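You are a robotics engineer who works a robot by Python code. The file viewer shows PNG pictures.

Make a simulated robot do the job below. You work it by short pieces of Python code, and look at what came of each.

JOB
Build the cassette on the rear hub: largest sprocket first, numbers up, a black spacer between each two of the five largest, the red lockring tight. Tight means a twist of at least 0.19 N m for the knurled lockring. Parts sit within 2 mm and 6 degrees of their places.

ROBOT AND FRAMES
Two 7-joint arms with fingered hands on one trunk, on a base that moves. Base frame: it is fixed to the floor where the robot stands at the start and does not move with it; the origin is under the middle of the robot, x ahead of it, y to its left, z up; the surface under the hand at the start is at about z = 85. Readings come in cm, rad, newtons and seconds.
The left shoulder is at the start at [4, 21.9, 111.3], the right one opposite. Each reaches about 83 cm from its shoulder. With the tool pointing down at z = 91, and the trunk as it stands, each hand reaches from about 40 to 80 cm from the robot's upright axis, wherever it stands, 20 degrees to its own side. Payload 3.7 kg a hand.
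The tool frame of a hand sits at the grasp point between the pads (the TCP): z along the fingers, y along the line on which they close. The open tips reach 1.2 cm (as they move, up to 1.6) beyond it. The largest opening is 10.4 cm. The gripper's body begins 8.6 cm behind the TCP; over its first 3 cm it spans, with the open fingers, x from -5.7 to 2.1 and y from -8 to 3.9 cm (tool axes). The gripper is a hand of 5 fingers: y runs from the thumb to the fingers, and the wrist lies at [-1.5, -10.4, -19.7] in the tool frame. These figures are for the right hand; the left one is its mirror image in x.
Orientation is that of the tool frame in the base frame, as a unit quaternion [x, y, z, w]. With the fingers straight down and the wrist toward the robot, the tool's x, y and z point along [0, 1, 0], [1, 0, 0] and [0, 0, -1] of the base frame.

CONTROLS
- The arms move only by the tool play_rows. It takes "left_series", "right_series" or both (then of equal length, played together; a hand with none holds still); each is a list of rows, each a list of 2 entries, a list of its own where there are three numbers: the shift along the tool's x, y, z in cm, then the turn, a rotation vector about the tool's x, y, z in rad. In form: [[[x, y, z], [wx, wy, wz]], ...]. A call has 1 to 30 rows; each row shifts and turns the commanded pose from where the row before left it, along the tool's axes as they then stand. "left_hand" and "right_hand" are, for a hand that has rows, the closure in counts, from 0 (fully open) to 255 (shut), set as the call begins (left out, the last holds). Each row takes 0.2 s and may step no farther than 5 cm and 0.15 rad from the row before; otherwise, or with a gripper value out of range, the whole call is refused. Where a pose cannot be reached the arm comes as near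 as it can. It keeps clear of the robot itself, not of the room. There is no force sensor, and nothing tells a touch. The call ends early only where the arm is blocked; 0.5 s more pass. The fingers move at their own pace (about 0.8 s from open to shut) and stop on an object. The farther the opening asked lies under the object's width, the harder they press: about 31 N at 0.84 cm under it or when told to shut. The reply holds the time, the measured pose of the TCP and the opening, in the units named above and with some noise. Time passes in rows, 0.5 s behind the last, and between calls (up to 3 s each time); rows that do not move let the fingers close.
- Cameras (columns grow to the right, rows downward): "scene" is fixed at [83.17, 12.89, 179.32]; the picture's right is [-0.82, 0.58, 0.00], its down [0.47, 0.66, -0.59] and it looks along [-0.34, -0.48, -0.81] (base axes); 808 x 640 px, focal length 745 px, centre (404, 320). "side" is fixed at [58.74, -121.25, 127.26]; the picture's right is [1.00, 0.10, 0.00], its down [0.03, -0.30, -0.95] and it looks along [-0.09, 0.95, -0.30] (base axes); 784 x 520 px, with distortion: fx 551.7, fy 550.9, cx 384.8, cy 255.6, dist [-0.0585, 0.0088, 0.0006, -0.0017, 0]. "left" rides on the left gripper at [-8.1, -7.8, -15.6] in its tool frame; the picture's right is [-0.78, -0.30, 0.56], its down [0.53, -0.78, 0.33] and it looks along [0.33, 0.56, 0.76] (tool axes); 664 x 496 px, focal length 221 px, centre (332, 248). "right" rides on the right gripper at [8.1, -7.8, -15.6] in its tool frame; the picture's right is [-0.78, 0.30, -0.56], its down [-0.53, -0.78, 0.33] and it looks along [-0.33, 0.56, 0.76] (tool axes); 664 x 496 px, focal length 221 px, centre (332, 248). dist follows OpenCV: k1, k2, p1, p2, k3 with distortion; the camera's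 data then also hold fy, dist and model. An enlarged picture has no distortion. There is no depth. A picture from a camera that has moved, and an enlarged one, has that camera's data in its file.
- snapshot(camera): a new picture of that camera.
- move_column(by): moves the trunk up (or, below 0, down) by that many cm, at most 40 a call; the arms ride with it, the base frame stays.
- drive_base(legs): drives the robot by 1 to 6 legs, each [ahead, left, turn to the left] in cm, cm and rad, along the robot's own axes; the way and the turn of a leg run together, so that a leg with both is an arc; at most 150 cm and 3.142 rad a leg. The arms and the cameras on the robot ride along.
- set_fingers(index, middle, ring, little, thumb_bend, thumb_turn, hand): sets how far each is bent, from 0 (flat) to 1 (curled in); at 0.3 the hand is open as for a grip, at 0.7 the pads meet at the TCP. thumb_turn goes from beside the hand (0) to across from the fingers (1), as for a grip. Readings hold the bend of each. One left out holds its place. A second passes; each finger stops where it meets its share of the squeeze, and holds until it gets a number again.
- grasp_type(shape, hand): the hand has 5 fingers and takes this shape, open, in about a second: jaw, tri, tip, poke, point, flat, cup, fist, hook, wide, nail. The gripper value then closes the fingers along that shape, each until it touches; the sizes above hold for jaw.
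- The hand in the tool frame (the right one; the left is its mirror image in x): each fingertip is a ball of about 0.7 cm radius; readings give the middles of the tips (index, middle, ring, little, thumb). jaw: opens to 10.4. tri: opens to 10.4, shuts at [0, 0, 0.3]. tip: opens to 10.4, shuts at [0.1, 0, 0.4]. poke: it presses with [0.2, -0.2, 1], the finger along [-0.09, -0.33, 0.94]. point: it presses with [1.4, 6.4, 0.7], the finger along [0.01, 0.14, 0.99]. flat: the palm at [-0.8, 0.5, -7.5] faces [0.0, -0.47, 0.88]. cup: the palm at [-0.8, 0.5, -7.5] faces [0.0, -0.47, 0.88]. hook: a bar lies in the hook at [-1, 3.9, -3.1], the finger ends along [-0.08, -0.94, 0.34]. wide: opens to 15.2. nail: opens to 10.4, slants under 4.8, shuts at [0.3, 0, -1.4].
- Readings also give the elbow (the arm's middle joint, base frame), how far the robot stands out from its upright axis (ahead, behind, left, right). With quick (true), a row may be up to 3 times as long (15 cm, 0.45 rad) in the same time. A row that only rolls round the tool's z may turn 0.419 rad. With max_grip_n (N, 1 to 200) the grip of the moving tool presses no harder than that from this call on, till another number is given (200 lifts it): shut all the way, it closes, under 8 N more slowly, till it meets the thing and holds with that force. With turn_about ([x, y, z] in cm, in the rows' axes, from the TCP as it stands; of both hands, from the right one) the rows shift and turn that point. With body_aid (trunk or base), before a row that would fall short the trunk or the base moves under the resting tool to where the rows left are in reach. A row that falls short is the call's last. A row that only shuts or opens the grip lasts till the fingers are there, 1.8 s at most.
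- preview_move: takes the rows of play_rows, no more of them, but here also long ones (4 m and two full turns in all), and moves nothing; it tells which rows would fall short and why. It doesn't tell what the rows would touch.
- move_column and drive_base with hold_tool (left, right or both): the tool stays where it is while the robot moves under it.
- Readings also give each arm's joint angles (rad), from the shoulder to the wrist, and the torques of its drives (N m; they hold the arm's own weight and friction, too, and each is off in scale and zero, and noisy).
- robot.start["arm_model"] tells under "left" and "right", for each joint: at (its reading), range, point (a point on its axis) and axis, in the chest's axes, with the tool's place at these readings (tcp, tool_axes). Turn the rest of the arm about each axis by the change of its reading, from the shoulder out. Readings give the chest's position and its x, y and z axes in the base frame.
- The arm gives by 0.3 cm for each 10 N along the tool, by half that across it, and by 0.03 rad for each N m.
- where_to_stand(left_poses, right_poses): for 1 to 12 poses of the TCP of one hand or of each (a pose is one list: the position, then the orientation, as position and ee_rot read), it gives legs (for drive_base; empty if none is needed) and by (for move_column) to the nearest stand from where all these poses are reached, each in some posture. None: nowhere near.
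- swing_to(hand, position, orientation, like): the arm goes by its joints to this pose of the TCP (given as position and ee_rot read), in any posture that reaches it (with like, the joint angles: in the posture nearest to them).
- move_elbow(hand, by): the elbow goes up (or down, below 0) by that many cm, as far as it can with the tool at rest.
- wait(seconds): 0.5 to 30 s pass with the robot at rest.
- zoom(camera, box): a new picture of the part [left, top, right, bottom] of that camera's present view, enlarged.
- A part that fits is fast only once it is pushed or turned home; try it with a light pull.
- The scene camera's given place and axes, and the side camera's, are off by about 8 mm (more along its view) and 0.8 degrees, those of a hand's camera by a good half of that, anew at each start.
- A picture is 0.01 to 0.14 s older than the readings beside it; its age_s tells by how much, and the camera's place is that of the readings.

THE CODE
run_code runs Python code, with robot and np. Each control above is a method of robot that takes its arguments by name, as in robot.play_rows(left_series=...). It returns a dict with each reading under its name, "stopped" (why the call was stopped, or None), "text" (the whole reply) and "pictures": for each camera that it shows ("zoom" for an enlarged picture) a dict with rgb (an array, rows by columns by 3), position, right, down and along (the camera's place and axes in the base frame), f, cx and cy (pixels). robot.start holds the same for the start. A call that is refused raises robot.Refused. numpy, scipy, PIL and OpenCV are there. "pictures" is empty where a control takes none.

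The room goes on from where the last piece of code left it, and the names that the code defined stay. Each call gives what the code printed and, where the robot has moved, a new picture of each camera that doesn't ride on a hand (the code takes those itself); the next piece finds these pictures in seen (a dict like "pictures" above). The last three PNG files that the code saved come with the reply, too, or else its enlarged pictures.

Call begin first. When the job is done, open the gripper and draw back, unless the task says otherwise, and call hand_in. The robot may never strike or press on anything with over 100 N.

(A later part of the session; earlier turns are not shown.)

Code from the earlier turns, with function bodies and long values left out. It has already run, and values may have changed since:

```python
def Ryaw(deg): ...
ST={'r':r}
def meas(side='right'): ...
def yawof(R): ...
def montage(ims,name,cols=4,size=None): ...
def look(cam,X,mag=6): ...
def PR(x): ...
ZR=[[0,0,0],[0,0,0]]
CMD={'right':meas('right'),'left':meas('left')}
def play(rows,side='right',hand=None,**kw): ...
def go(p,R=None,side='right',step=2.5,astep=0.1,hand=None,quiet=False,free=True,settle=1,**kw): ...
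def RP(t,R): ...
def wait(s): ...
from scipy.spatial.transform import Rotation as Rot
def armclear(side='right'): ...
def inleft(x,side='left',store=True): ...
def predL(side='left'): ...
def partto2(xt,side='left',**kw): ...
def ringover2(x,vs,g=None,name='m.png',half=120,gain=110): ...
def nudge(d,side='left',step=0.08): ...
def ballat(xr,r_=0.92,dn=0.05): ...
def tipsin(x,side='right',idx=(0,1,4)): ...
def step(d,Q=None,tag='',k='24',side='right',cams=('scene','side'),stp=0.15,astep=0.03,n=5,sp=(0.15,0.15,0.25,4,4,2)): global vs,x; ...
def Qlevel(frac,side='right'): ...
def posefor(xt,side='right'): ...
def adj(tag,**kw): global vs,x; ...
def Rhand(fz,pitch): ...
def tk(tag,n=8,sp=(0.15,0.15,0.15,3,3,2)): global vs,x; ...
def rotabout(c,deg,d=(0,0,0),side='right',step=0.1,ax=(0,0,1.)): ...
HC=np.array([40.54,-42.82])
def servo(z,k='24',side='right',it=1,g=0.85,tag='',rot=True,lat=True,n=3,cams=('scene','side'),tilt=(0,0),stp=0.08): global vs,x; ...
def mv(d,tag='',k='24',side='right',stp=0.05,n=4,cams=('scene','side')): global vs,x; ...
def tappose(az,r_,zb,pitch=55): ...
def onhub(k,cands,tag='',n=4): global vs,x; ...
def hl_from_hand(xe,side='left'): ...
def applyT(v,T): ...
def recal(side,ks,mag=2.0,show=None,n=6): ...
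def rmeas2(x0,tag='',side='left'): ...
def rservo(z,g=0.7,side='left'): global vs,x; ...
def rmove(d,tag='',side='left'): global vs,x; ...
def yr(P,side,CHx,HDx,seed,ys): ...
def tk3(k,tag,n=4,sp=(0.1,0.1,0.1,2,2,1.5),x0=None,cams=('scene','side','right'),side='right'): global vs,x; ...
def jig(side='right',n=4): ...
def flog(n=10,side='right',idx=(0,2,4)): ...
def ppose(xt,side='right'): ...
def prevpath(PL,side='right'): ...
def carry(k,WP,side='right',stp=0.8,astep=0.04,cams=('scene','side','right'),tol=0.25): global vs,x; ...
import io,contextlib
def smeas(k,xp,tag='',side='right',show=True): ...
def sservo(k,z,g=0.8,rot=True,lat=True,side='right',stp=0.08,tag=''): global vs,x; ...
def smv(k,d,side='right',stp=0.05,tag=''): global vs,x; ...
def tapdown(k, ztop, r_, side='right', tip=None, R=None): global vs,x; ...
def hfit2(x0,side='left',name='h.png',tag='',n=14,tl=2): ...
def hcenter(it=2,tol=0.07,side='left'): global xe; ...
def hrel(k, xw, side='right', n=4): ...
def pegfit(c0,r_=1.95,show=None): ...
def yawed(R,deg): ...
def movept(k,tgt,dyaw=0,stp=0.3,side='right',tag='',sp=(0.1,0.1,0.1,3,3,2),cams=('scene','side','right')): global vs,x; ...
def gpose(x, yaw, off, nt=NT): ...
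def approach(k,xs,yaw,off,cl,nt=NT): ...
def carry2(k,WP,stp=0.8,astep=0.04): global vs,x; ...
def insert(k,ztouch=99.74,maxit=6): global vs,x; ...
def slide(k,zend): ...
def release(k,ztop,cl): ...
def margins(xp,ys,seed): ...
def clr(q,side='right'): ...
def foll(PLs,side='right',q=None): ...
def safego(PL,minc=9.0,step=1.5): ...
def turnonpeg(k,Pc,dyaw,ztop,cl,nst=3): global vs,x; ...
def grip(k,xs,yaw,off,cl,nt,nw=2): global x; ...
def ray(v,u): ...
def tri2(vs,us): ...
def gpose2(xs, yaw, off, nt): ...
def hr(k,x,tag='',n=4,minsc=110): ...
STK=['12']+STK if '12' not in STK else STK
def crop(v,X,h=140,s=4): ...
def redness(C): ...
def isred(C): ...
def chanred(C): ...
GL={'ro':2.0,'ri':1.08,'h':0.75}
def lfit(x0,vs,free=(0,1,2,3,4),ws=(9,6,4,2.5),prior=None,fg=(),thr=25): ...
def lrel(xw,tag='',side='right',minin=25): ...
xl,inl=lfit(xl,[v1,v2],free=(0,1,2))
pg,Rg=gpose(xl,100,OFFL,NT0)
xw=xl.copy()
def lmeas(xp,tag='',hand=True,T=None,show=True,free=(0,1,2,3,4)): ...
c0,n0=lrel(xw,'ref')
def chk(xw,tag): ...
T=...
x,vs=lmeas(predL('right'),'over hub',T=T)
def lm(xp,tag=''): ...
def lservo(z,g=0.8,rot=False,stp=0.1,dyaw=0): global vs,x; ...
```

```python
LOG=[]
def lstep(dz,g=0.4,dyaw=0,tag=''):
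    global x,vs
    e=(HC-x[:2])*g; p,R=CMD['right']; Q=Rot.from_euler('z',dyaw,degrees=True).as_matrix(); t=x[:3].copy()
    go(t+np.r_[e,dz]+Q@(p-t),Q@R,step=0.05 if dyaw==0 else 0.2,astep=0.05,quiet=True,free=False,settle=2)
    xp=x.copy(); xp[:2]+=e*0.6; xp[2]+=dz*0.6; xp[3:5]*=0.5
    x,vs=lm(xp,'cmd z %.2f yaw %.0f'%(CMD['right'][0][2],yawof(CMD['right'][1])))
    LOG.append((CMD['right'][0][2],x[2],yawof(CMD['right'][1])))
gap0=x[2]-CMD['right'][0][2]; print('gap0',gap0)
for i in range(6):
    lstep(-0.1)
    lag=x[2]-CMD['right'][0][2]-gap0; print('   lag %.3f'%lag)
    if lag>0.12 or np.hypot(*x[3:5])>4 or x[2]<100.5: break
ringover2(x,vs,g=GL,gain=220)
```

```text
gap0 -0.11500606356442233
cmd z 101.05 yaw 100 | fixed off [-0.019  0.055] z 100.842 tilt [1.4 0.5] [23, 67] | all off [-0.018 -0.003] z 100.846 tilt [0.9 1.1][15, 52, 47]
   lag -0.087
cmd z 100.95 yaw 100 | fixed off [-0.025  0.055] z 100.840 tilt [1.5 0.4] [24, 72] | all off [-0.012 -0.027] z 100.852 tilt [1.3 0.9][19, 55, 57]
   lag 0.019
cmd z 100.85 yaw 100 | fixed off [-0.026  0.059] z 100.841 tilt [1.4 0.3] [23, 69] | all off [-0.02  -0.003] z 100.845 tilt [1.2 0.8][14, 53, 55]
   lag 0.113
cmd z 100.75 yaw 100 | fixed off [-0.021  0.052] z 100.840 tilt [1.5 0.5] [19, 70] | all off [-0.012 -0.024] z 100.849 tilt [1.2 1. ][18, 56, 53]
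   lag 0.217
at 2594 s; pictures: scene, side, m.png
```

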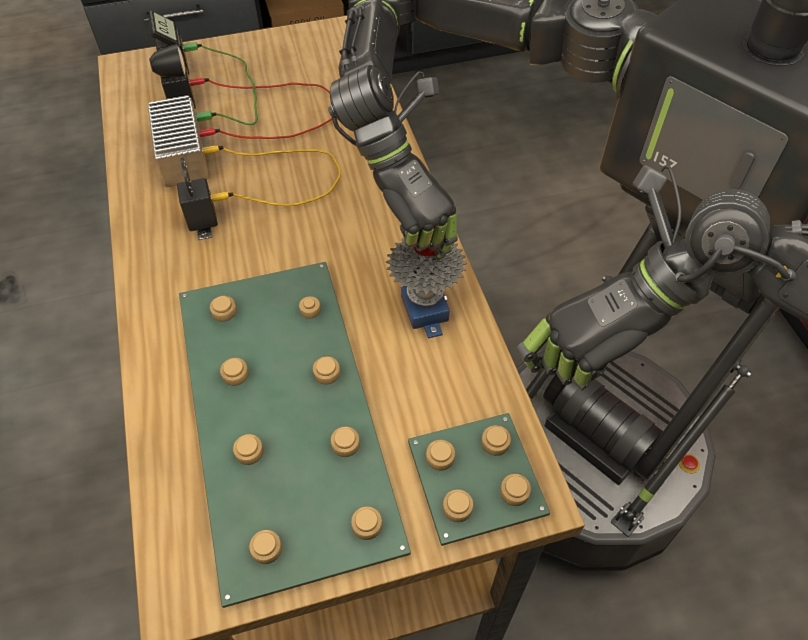

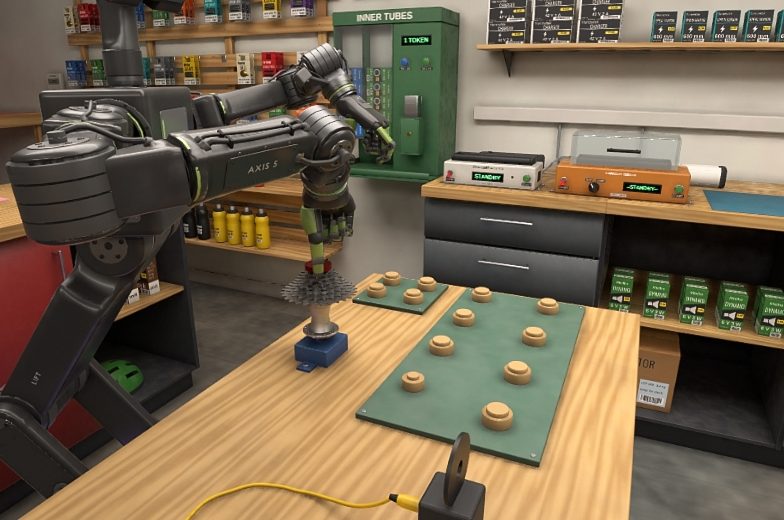

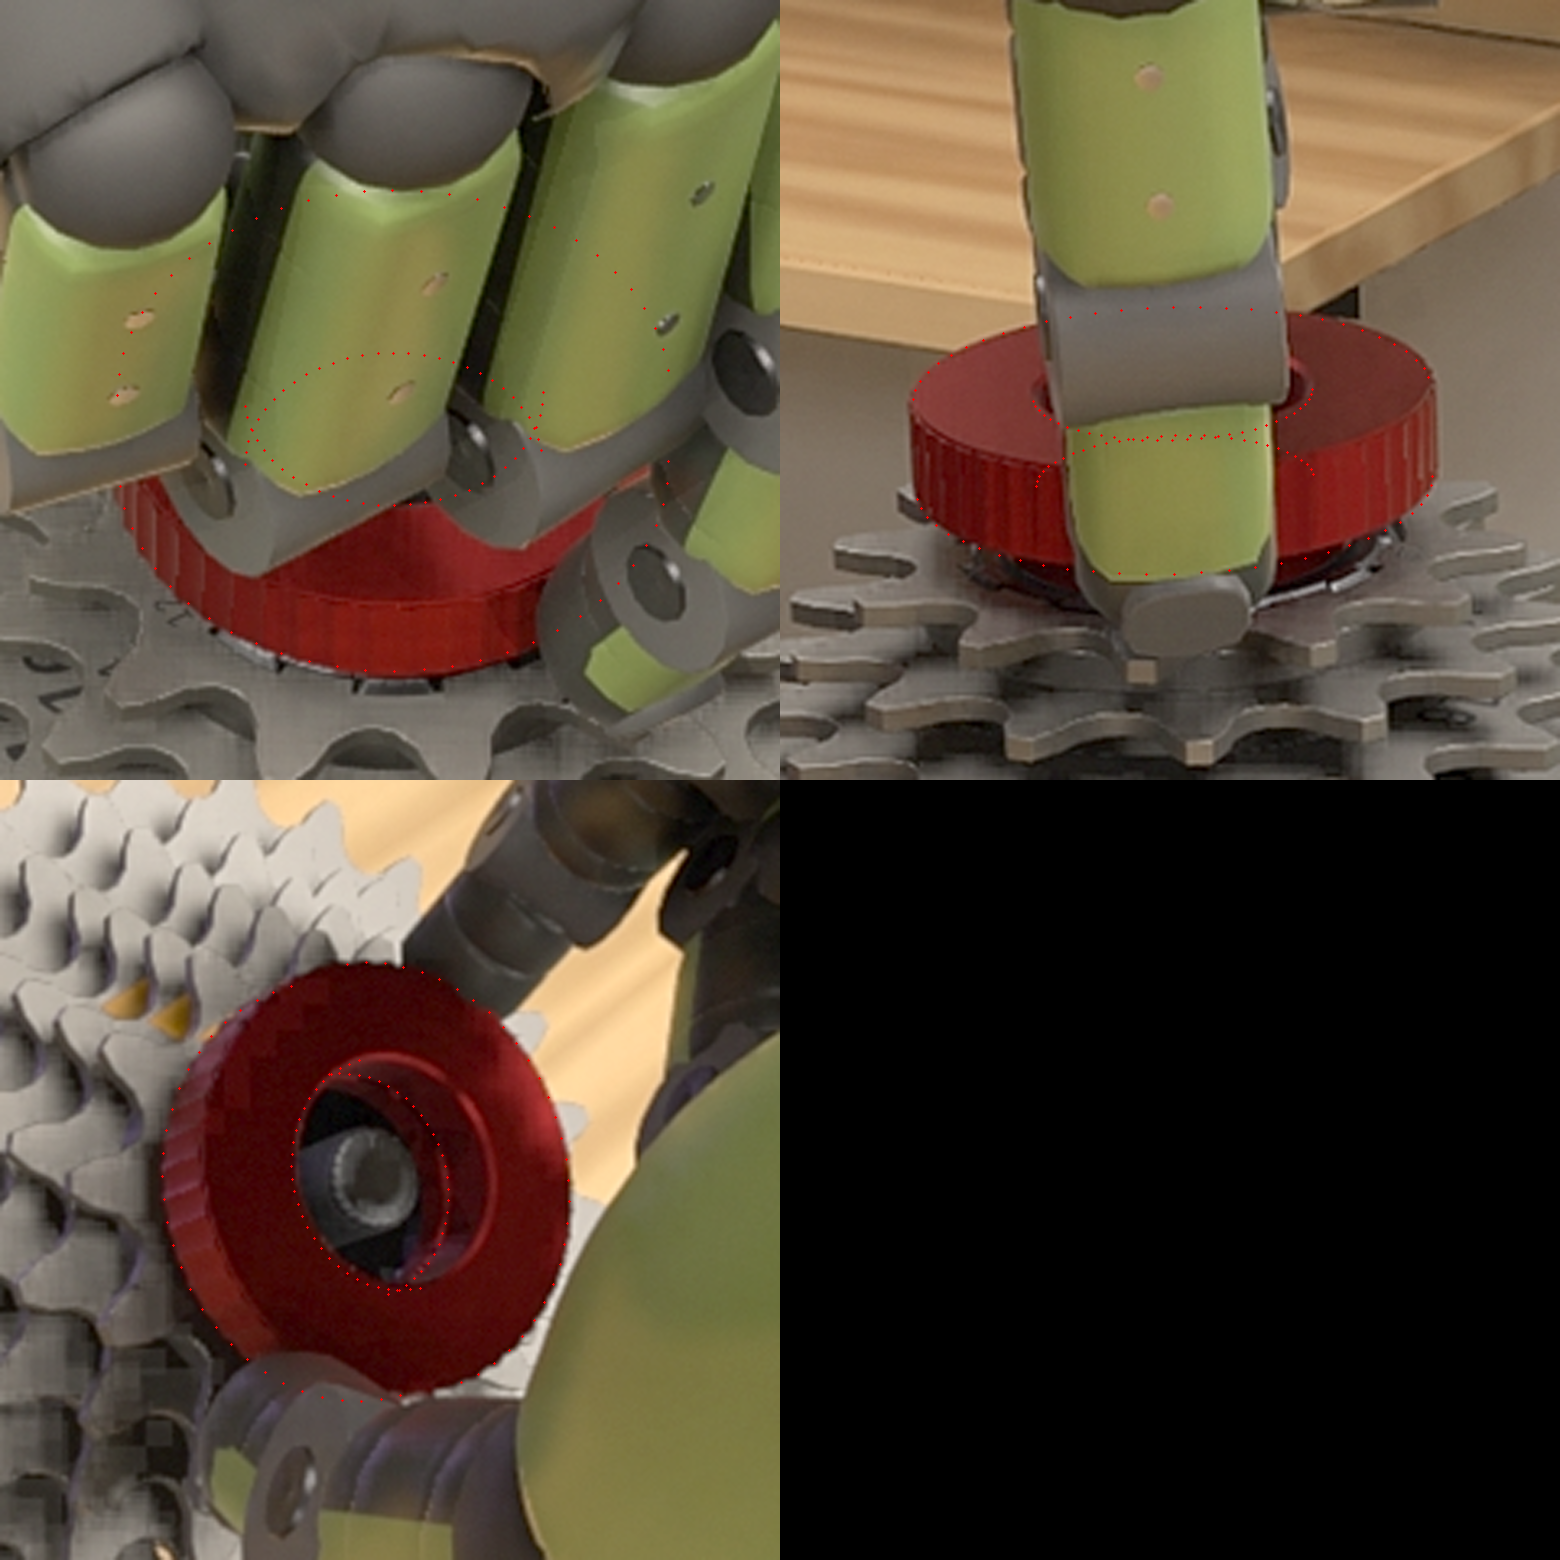

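```python
print([k for k in ST['r'].keys()])
def hubturn(dyaw,dz=0,astep=0.05,dxy=(0,0)):
    p,R=CMD['right']; n=max(1,int(np.ceil(abs(np.radians(dyaw))/astep))); rows=[]; H=np.r_[HC,0]; pp,Rp=p,R
    for i in range(1,n+1):
        Q=Rot.from_euler('z',dyaw*i/n,degrees=True).as_matrix(); p1=H+Q@(p-H)+np.r_[dxy,dz]*i/n; R1=Q@R
        rows.append([list(Rp.T@(p1-pp)),list(Rot.from_matrix(Rp.T@R1).as_rotvec())]); pp,Rp=p1,R1
    return play(rows+[ZR],'right')
nudge([0,0,0.1],'right')
for i in range(3):
    hubturn(-17,-0.01)
    x,vs=lm(x,'yaw %.0f'%yawof(CMD['right'][1])); print('    pose err',np.round(meas('right')[0]-CMD['right'][0],2),np.array(ST['r']['right_fingertips'])[[0,4]].tolist())
    if np.hypot(*x[3:5])>4 or np.linalg.norm(x[:2]-HC)>0.2: break
ringover2(x,vs,g=GL,gain=220)
```

```text
['stopped', 'text', 'clock', 'left_position', 'left_ee_rot', 'left_width', 'left_shape', 'left_bend', 'left_fingertips', 'left_joint angles', 'left_joint torques', 'left_elbow', 'right_position', 'right_ee_rot', 'right_width', 'right_shape', 'right_bend', 'right_fingertips', 'right_joint angles', 'right_joint torques', 'right_elbow', "right joints allow a turn about the tool's z of", 'trunk travel left (down, up)', 'robot x, y, heading', 'stands out', 'chest position', 'chest axes', 'pictures']
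yaw 83 | fixed off [0.007 0.006] z 100.856 tilt [0.9 0.2] [20, 54] | all off [-0.023 -0.008] z 100.777 tilt [ 2.4 -2.2][20, 38, 71]
    pose err [ 0.05  0.05 -0.07] [[0.05, 2.41, 0.47], [-0.01, -2.75, 0.33]]
yaw 66 | fixed off [ 0.011 -0.035] z 100.851 tilt [1.2 0.4] [25, 52] | all off [-0.009 -0.015] z 100.834 tilt [ 1.5 -0. ][18, 56, 74]
    pose err [-0.1  -0.04  0.03] [[0.05, 2.41, 0.47], [-0.01, -2.52, 0.31]]
yaw 49 | fixed off [ 0.014 -0.002] z 100.839 tilt [1.3 0.4] [44, 69] | all off [0.008 0.005] z 100.835 tilt [1.4 0.3][43, 70, 84]
    pose err [ 0.16 -0.21 -0.06] [[0.0, 2.49, 0.45], [-0.01, -2.52, 0.31]]
at 2599 s; pictures: scene, side, m.png
```

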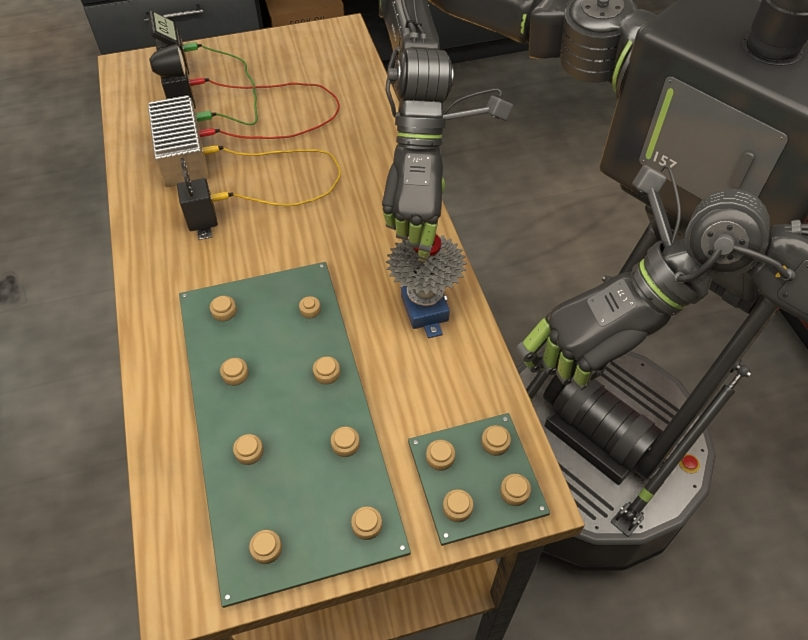

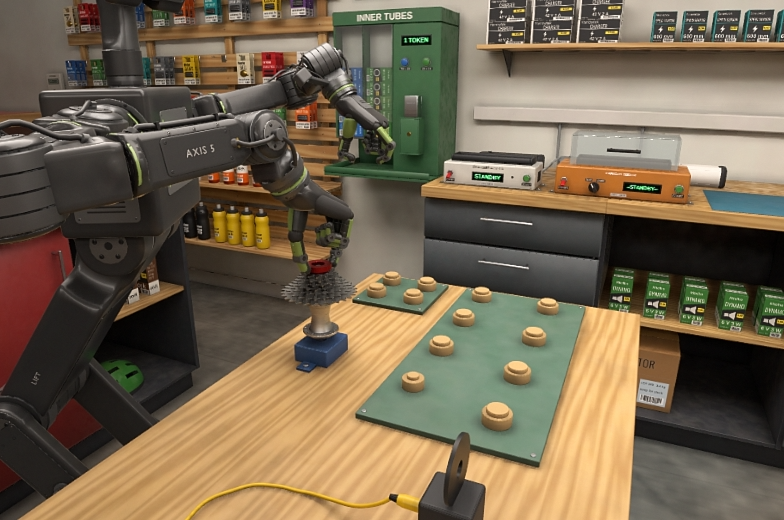

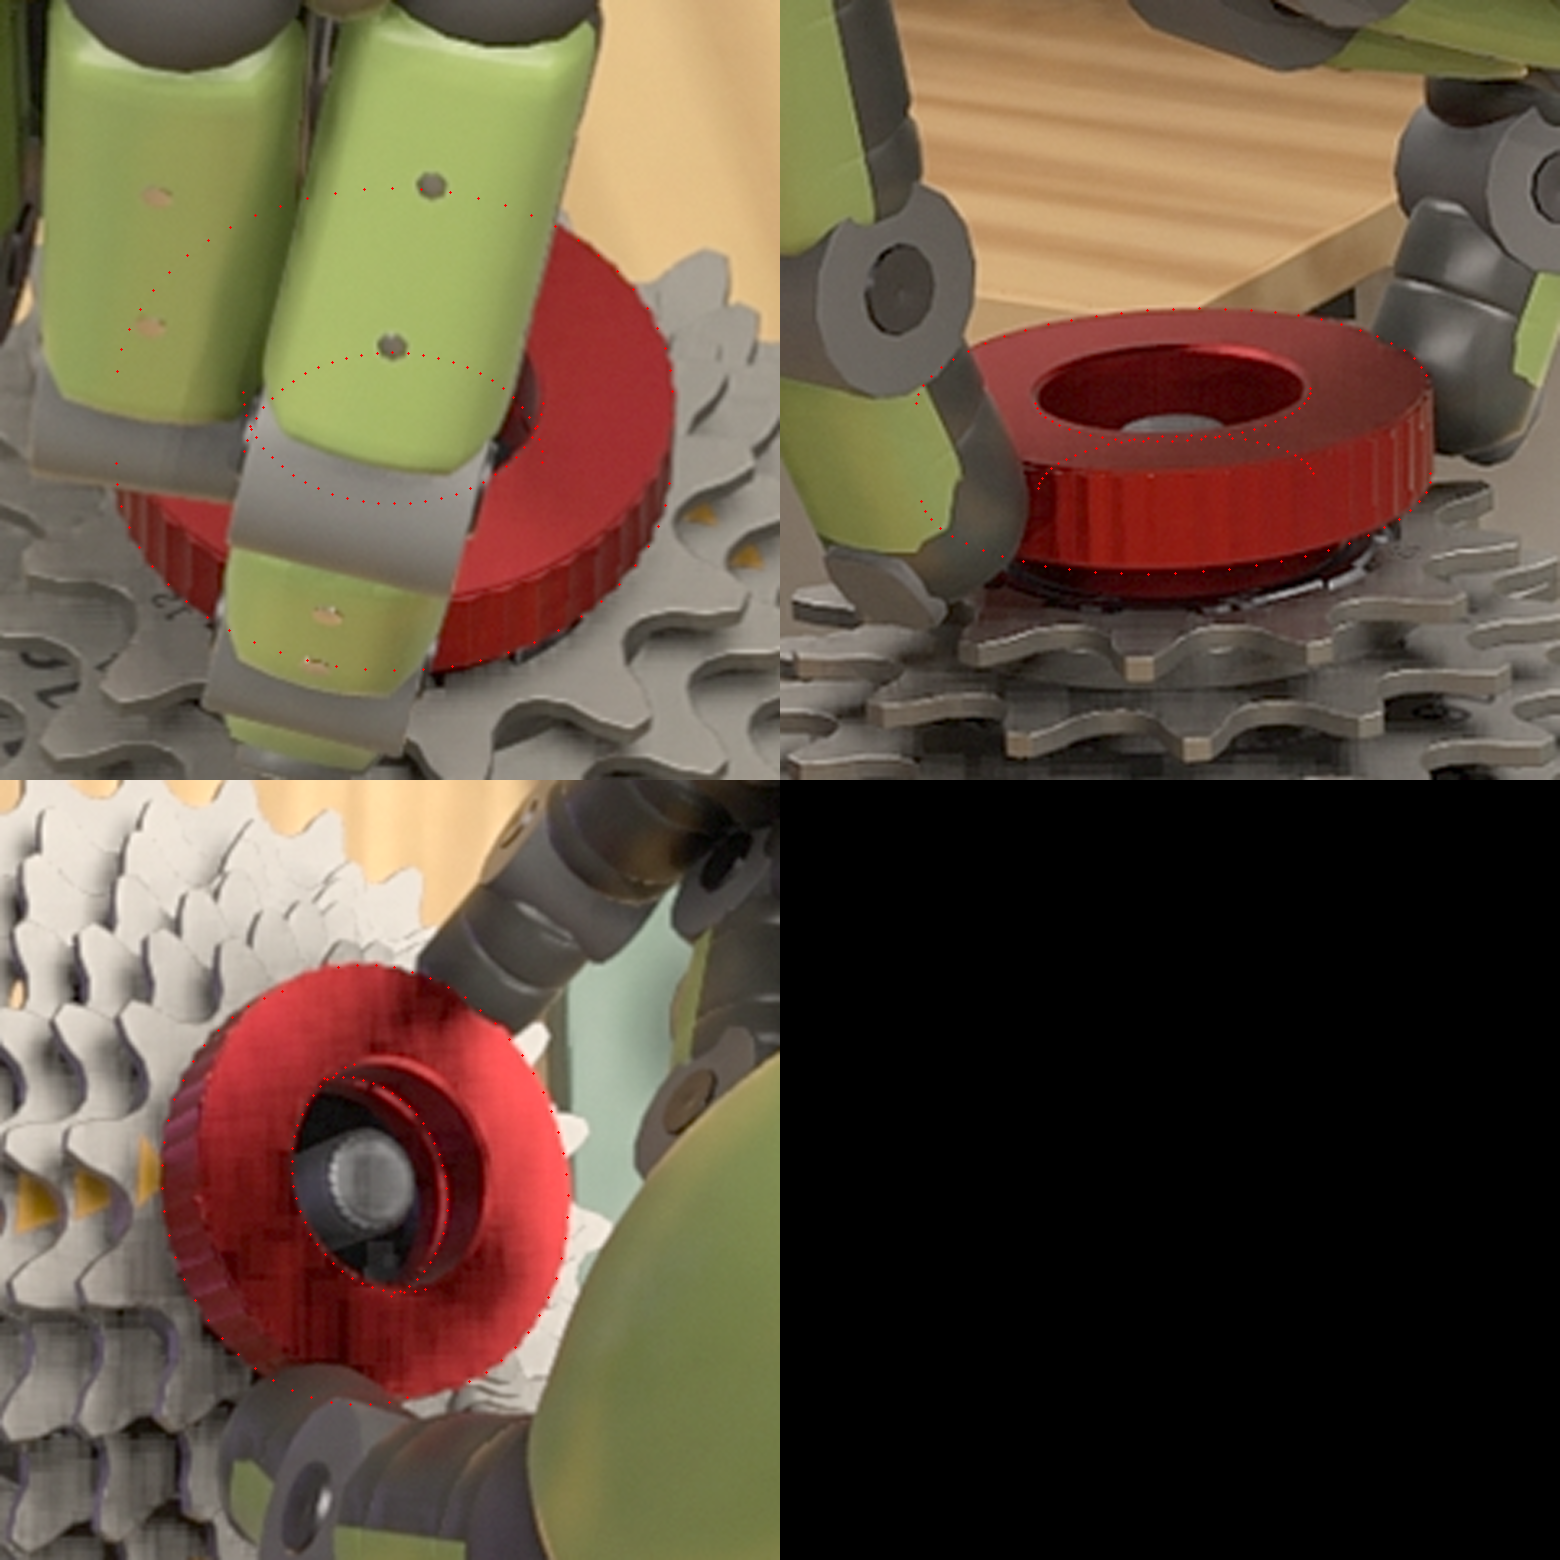

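```python
r=play([ZR]*4,'right',120,max_grip_n=200); nudge([0,0,0.2],'right')
x,vs=lm(x,'released')
print(ST['r']["right joints allow a turn about the tool's z of"], np.round(ST['r']['right_joint angles'],2))
p,R=CMD['right']; print(p, R.T@(np.r_[HC,x[2]]-p))
def hubpose(yaw,ztop,off=(0,-0.1,0.2),nt=(0,0.0,-1.0)):
    R=Ryaw(yaw); return np.r_[HC,ztop]-R@np.array(off),R
print(prevpath([hubpose(y,100.84) for y in (40,30,20,10)]))
print(prevpath([hubpose(y,100.84) for y in (60,75,90,105,120,135,150,165,180)]))
ringover2(x,vs,g=GL,gain=220)
```

```text
released | fixed off [ 0.012 -0.001] z 100.845 tilt [1.3 0.4] [42, 78] | all off [ 0.006 -0.   ] z 100.841 tilt [1.3 0.3][42, 78, 102]
[0.524, -3.491] [ 1.44  1.46 -1.35  2.37  1.45 -1.02  0.28]
[ 40.727 -42.81  101.017] [ 0.133 -0.129  0.178]
right hand would fall short: row 4 (row 4: joint 4 at its end (1 is at the shoulder); short by 0.2 cm and 0.175 rad; the last pose is in reach with the trunk moved by -5.0 cm; with body_aid the robot looks for a place from which the rows are in reach)
right fingertips at the last pose, as now bent (base frame): [[44.1, -42.2, 100.6], [40.5, -43.8, 105.7], [40.4, -45.4, 106.6], [40.5, -46.5, 107.2], [37.2, -43.4, 100.7]]
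every row is in reach
right fingertips at the last pose, as now bent (base frame): [[37.1, -42.8, 100.6], [40.9, -41.9, 105.7], [41.2, -40.3, 106.6], [41.3, -39.2, 107.2], [44.1, -42.8, 100.7]]
at 2602 s; pictures: scene, side, m.png
```

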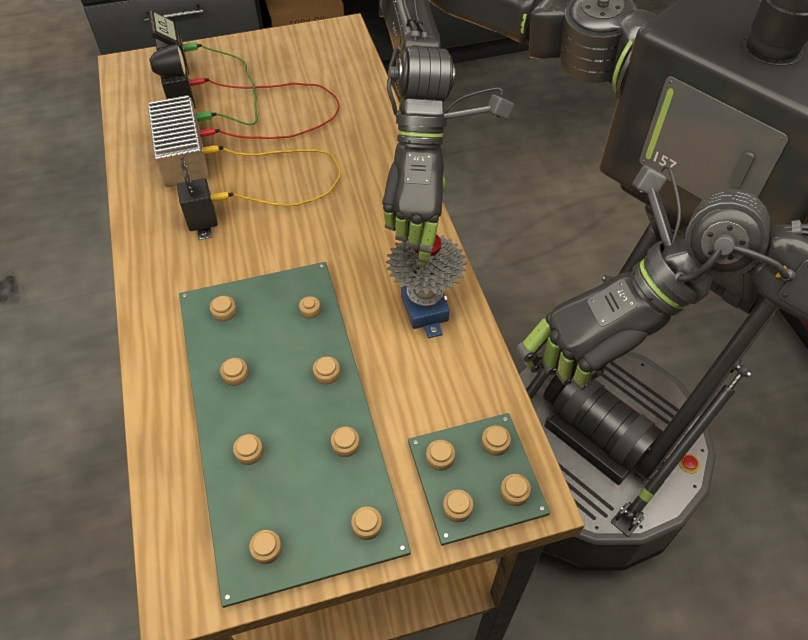

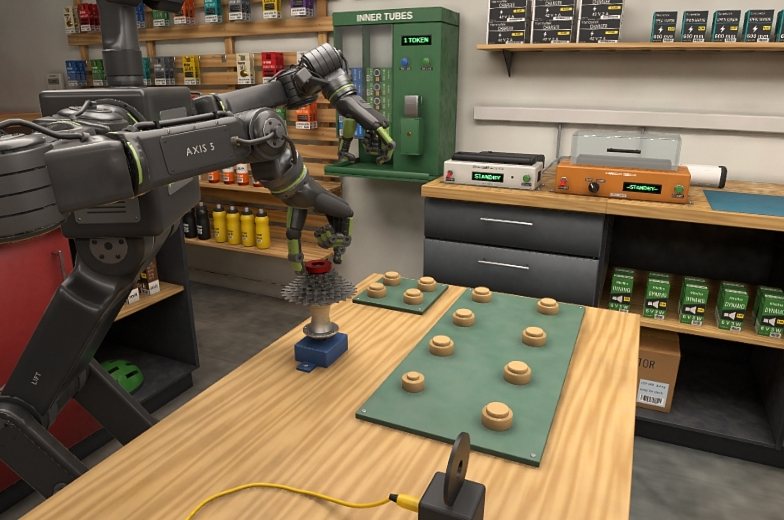

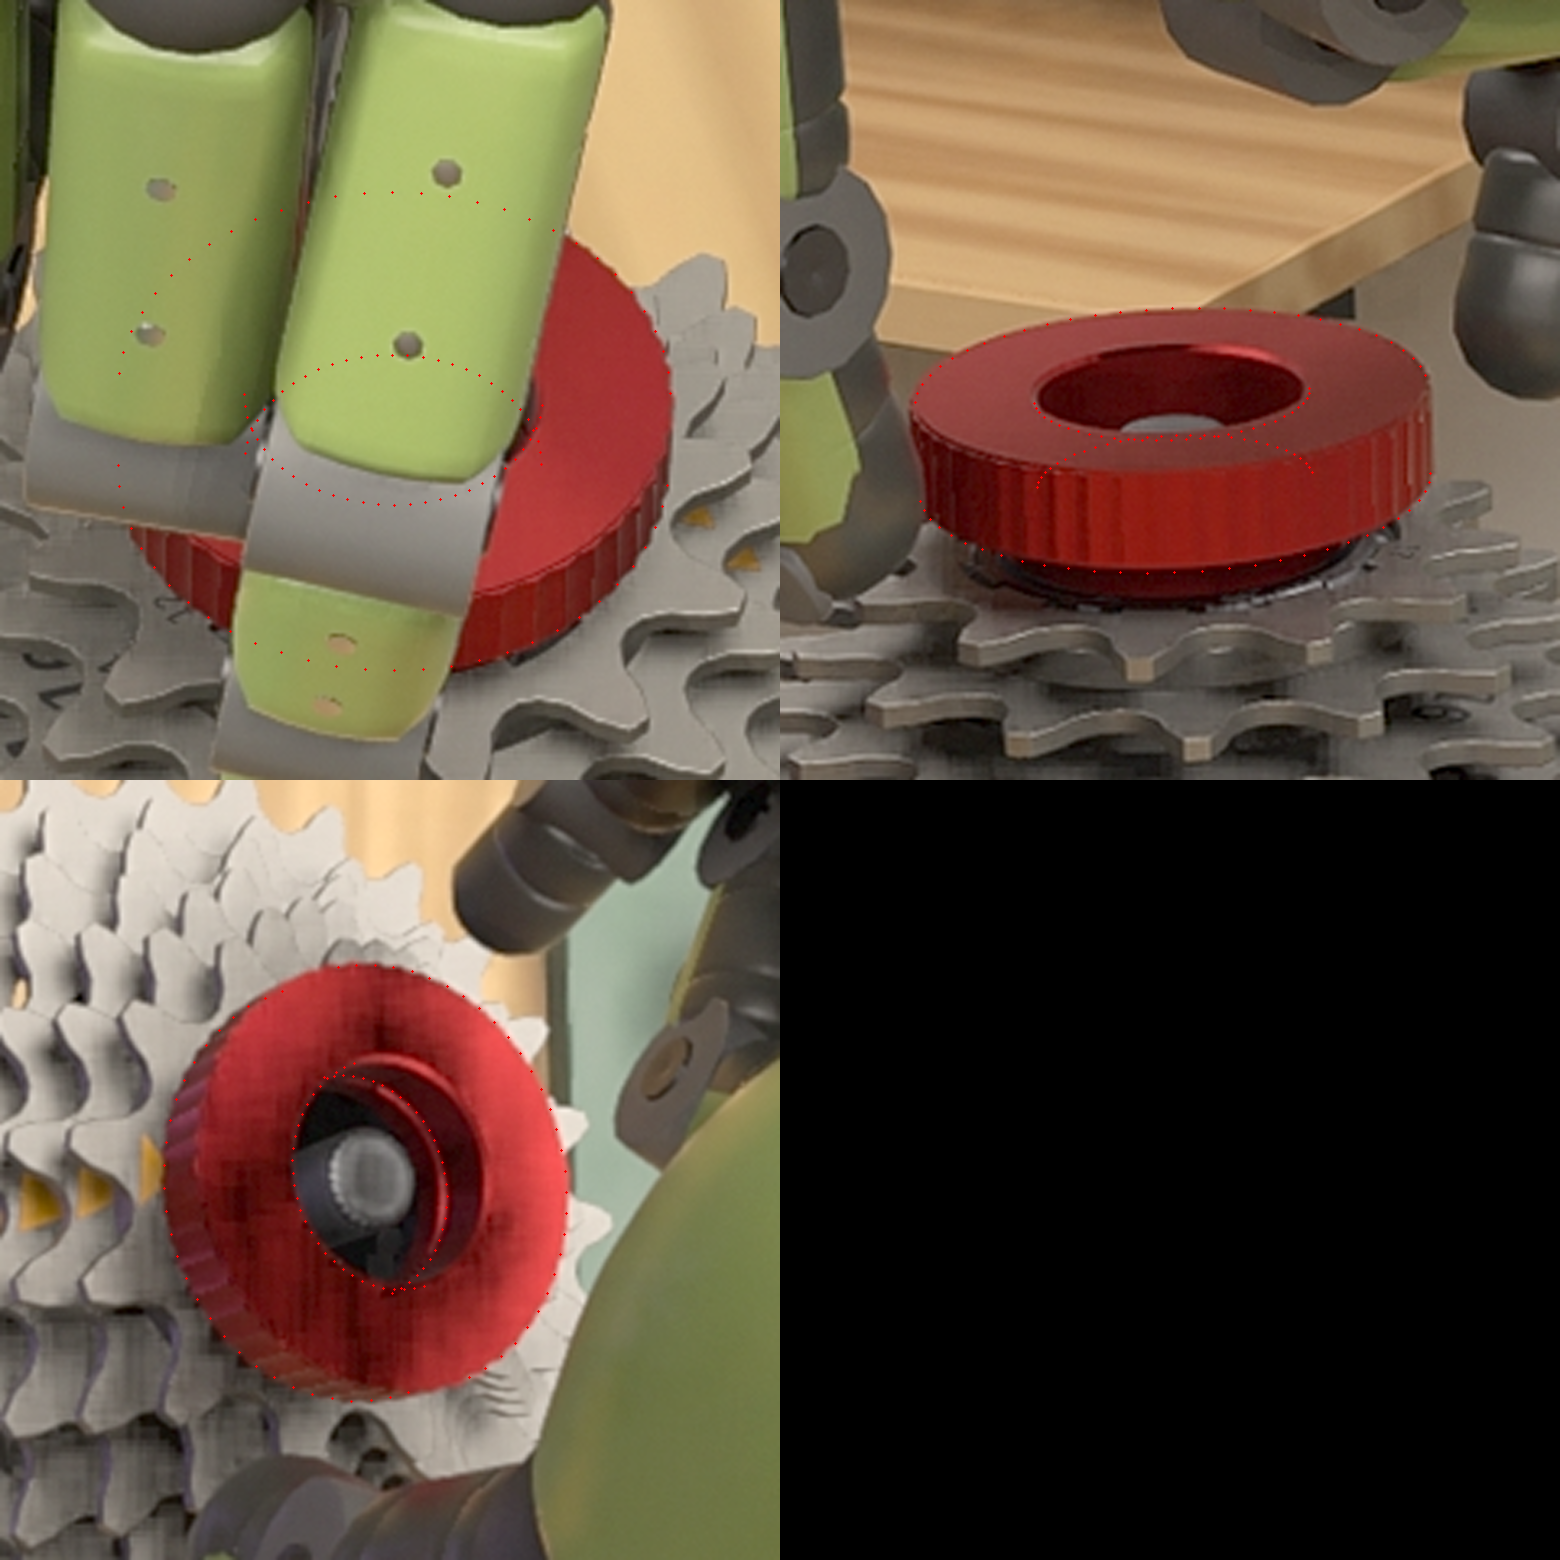

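```python
ZT=100.84
p,R=hubpose(49,ZT); go(p,R,step=0.1,quiet=True,free=False)
for y in (70,100,130,160):
    hubturn(y-yawof(CMD['right'][1]),0,astep=0.1)
    c,nn=lrel(np.r_[HC,ZT,0,0,0],'yaw %d'%y); print('       err',np.round(meas('right')[0]-CMD['right'][0],2),armclear(),np.round(ST['r']['right_joint angles'],2))
x,vs=lm(x,'at 160')
ringover2(x,vs,g=GL,gain=220)
```

```text
yaw 70 in hand [ 0.07 -0.18  0.17] n [ 0.036 -0.033] inl [94] | tips over top [-0.36  0.04] r [3.58 3.43]
       err [ 0.06 -0.09 -0.19] ([36.2, 22.9], [20.2, -76.19, 118.72]) [ 1.4   1.43 -1.34  2.25  1.75 -1.01 -0.27]
    yaw 100 in hand [-0.02 -0.13  0.36] n [ 0.027 -0.054] inl [98] | tips over top [-0.24  0.31] r [3.53 3.47]
       err [ 0.09 -0.07  0.08] ([34.9, 23.0], [23.99, -74.21, 117.88]) [ 1.37  1.3  -1.29  2.05  2.04 -1.24 -0.89]
    yaw 130 in hand [-0.01 -0.29  0.19] n [ 0.035 -0.017] inl [80] | tips over top [-0.28  0.01] r [3.7  3.32]
       err [ 0.16  0.04 -0.02] ([32.3, 22.8], [28.47, -71.53, 116.64]) [ 1.36  1.12 -1.26  1.87  2.14 -1.56 -1.32]
    yaw 160 in hand [-0.11 -0.24  0.25] n [ 0.042 -0.032] inl [105] | tips over top [-0.27  0.13] r [3.64 3.37]
       err [ 0.2   0.06 -0.03] ([29.1, 21.5], [32.44, -67.57, 116.08]) [ 1.37  0.95 -1.26  1.77  2.13 -1.86 -1.67]
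at 160 | fixed off [ 0.013 -0.018] z 100.849 tilt [1.2 0.4] [56, 91] | all off [ 0.008 -0.035] z 100.843 tilt [1.1 0.6][49, 82, 89]
at 2609 s; pictures: scene, side, m.png
```

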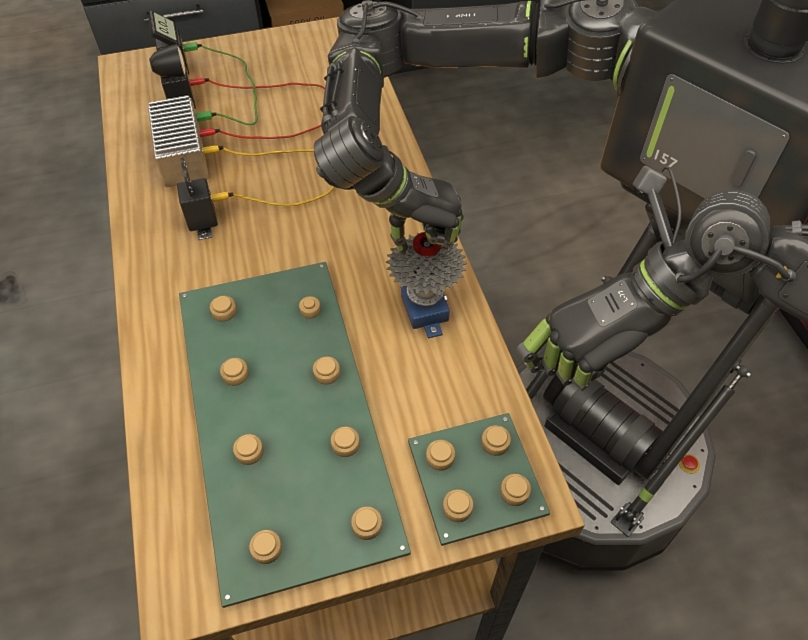

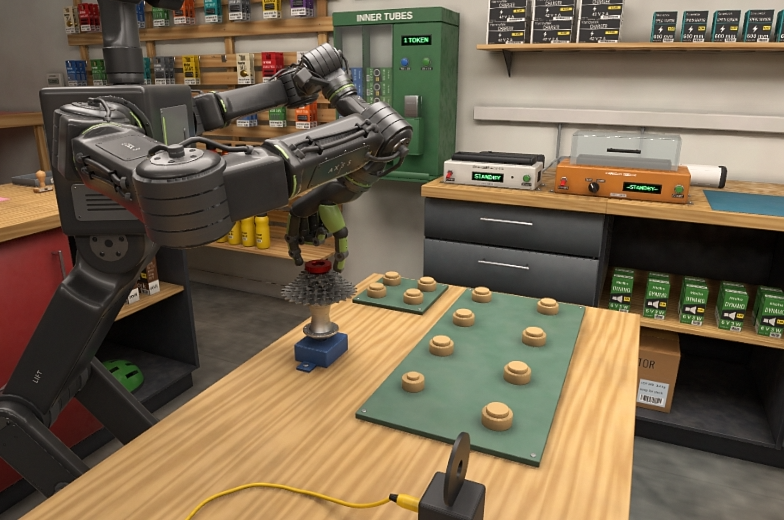

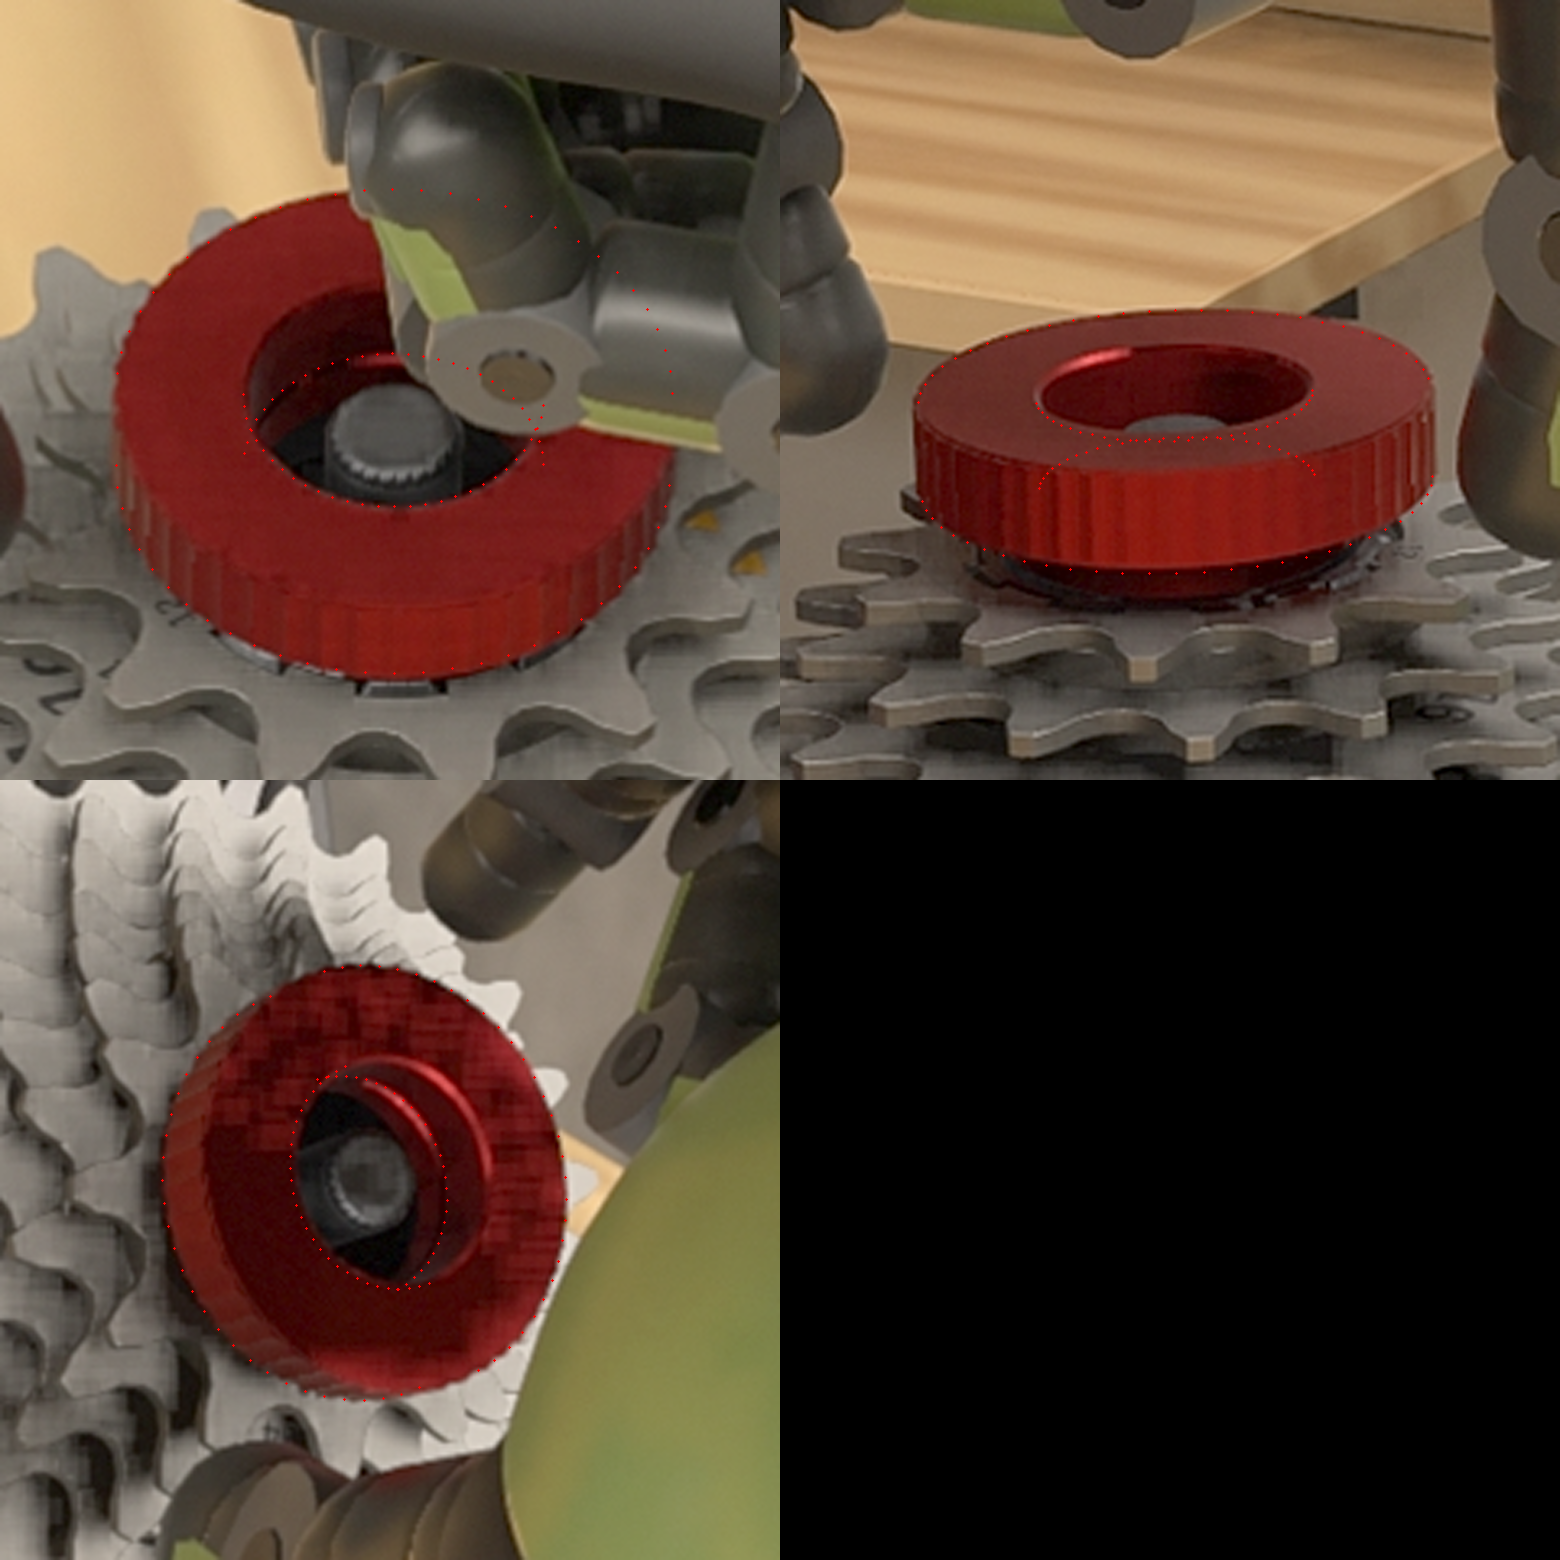

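```python
def zring(xp=None,tag=''):
    global x,vs
    xp=x if xp is None else xp
    vs=[look('scene',xp[:3],6),look('side',xp[:3],6)]
    xx,inl=lfit(xp,vs,ws=(6,4,2.5)); xz,_=lfit(np.r_[HC+[0.01,-0.01],xx[2],0.8,0.3],vs[1:],free=(2,),ws=(4,2.5))
    print(tag,'off',np.round(xx[:2]-HC,3),'z %.3f'%xx[2],'tilt',np.round(xx[3:5],1),inl,'| z only %.3f'%xz[2]); x=xx; return xz[2]
def stroke(y0=160,y1=40,press=0.15,grip=5,astep=0.08,dz=-0.03,mid=False):
    r=play([ZR]*6,'right',255,max_grip_n=grip); w0=r['right_width']
    if press: nudge([0,0,-press],'right',step=0.08)
    r=hubturn(y1-y0,dz,astep=astep); T1=np.array(r['right_fingertips'])[[0,4]]
    print('   width %.2f -> %.2f'%(w0,r['right_width']),T1.tolist(),'err',np.round(meas('right')[0]-CMD['right'][0],2))
    if mid: zring(tag='   held')
    r=play([ZR]*3,'right',120,max_grip_n=200)
    hubturn(y0-y1,press-dz,astep=0.14)
    return zring(tag='stroke')
z0=zring(tag='before')
nudge(CMD['right'][1]@np.array([-0.05,-0.05,0]),'right')
z1=stroke(mid=True)
ringover2(x,vs,g=GL,gain=220)
```

```text
before off [ 0.013 -0.018] z 100.848 tilt [1.2 0.4] [60, 88] | z only 100.854
   width 3.29 -> 3.51 [[0.0, 2.4, 0.39], [0.01, -2.63, 0.31]] err [ 0.06  0.02 -0.12]
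   held off [ 0.014 -0.005] z 100.810 tilt [1.3 0.4] [45, 68] | z only 100.823
stroke off [ 0.011 -0.019] z 100.816 tilt [1.1 0.5] [53, 90] | z only 100.822
at 2624 s; pictures: scene, side, m.png
```

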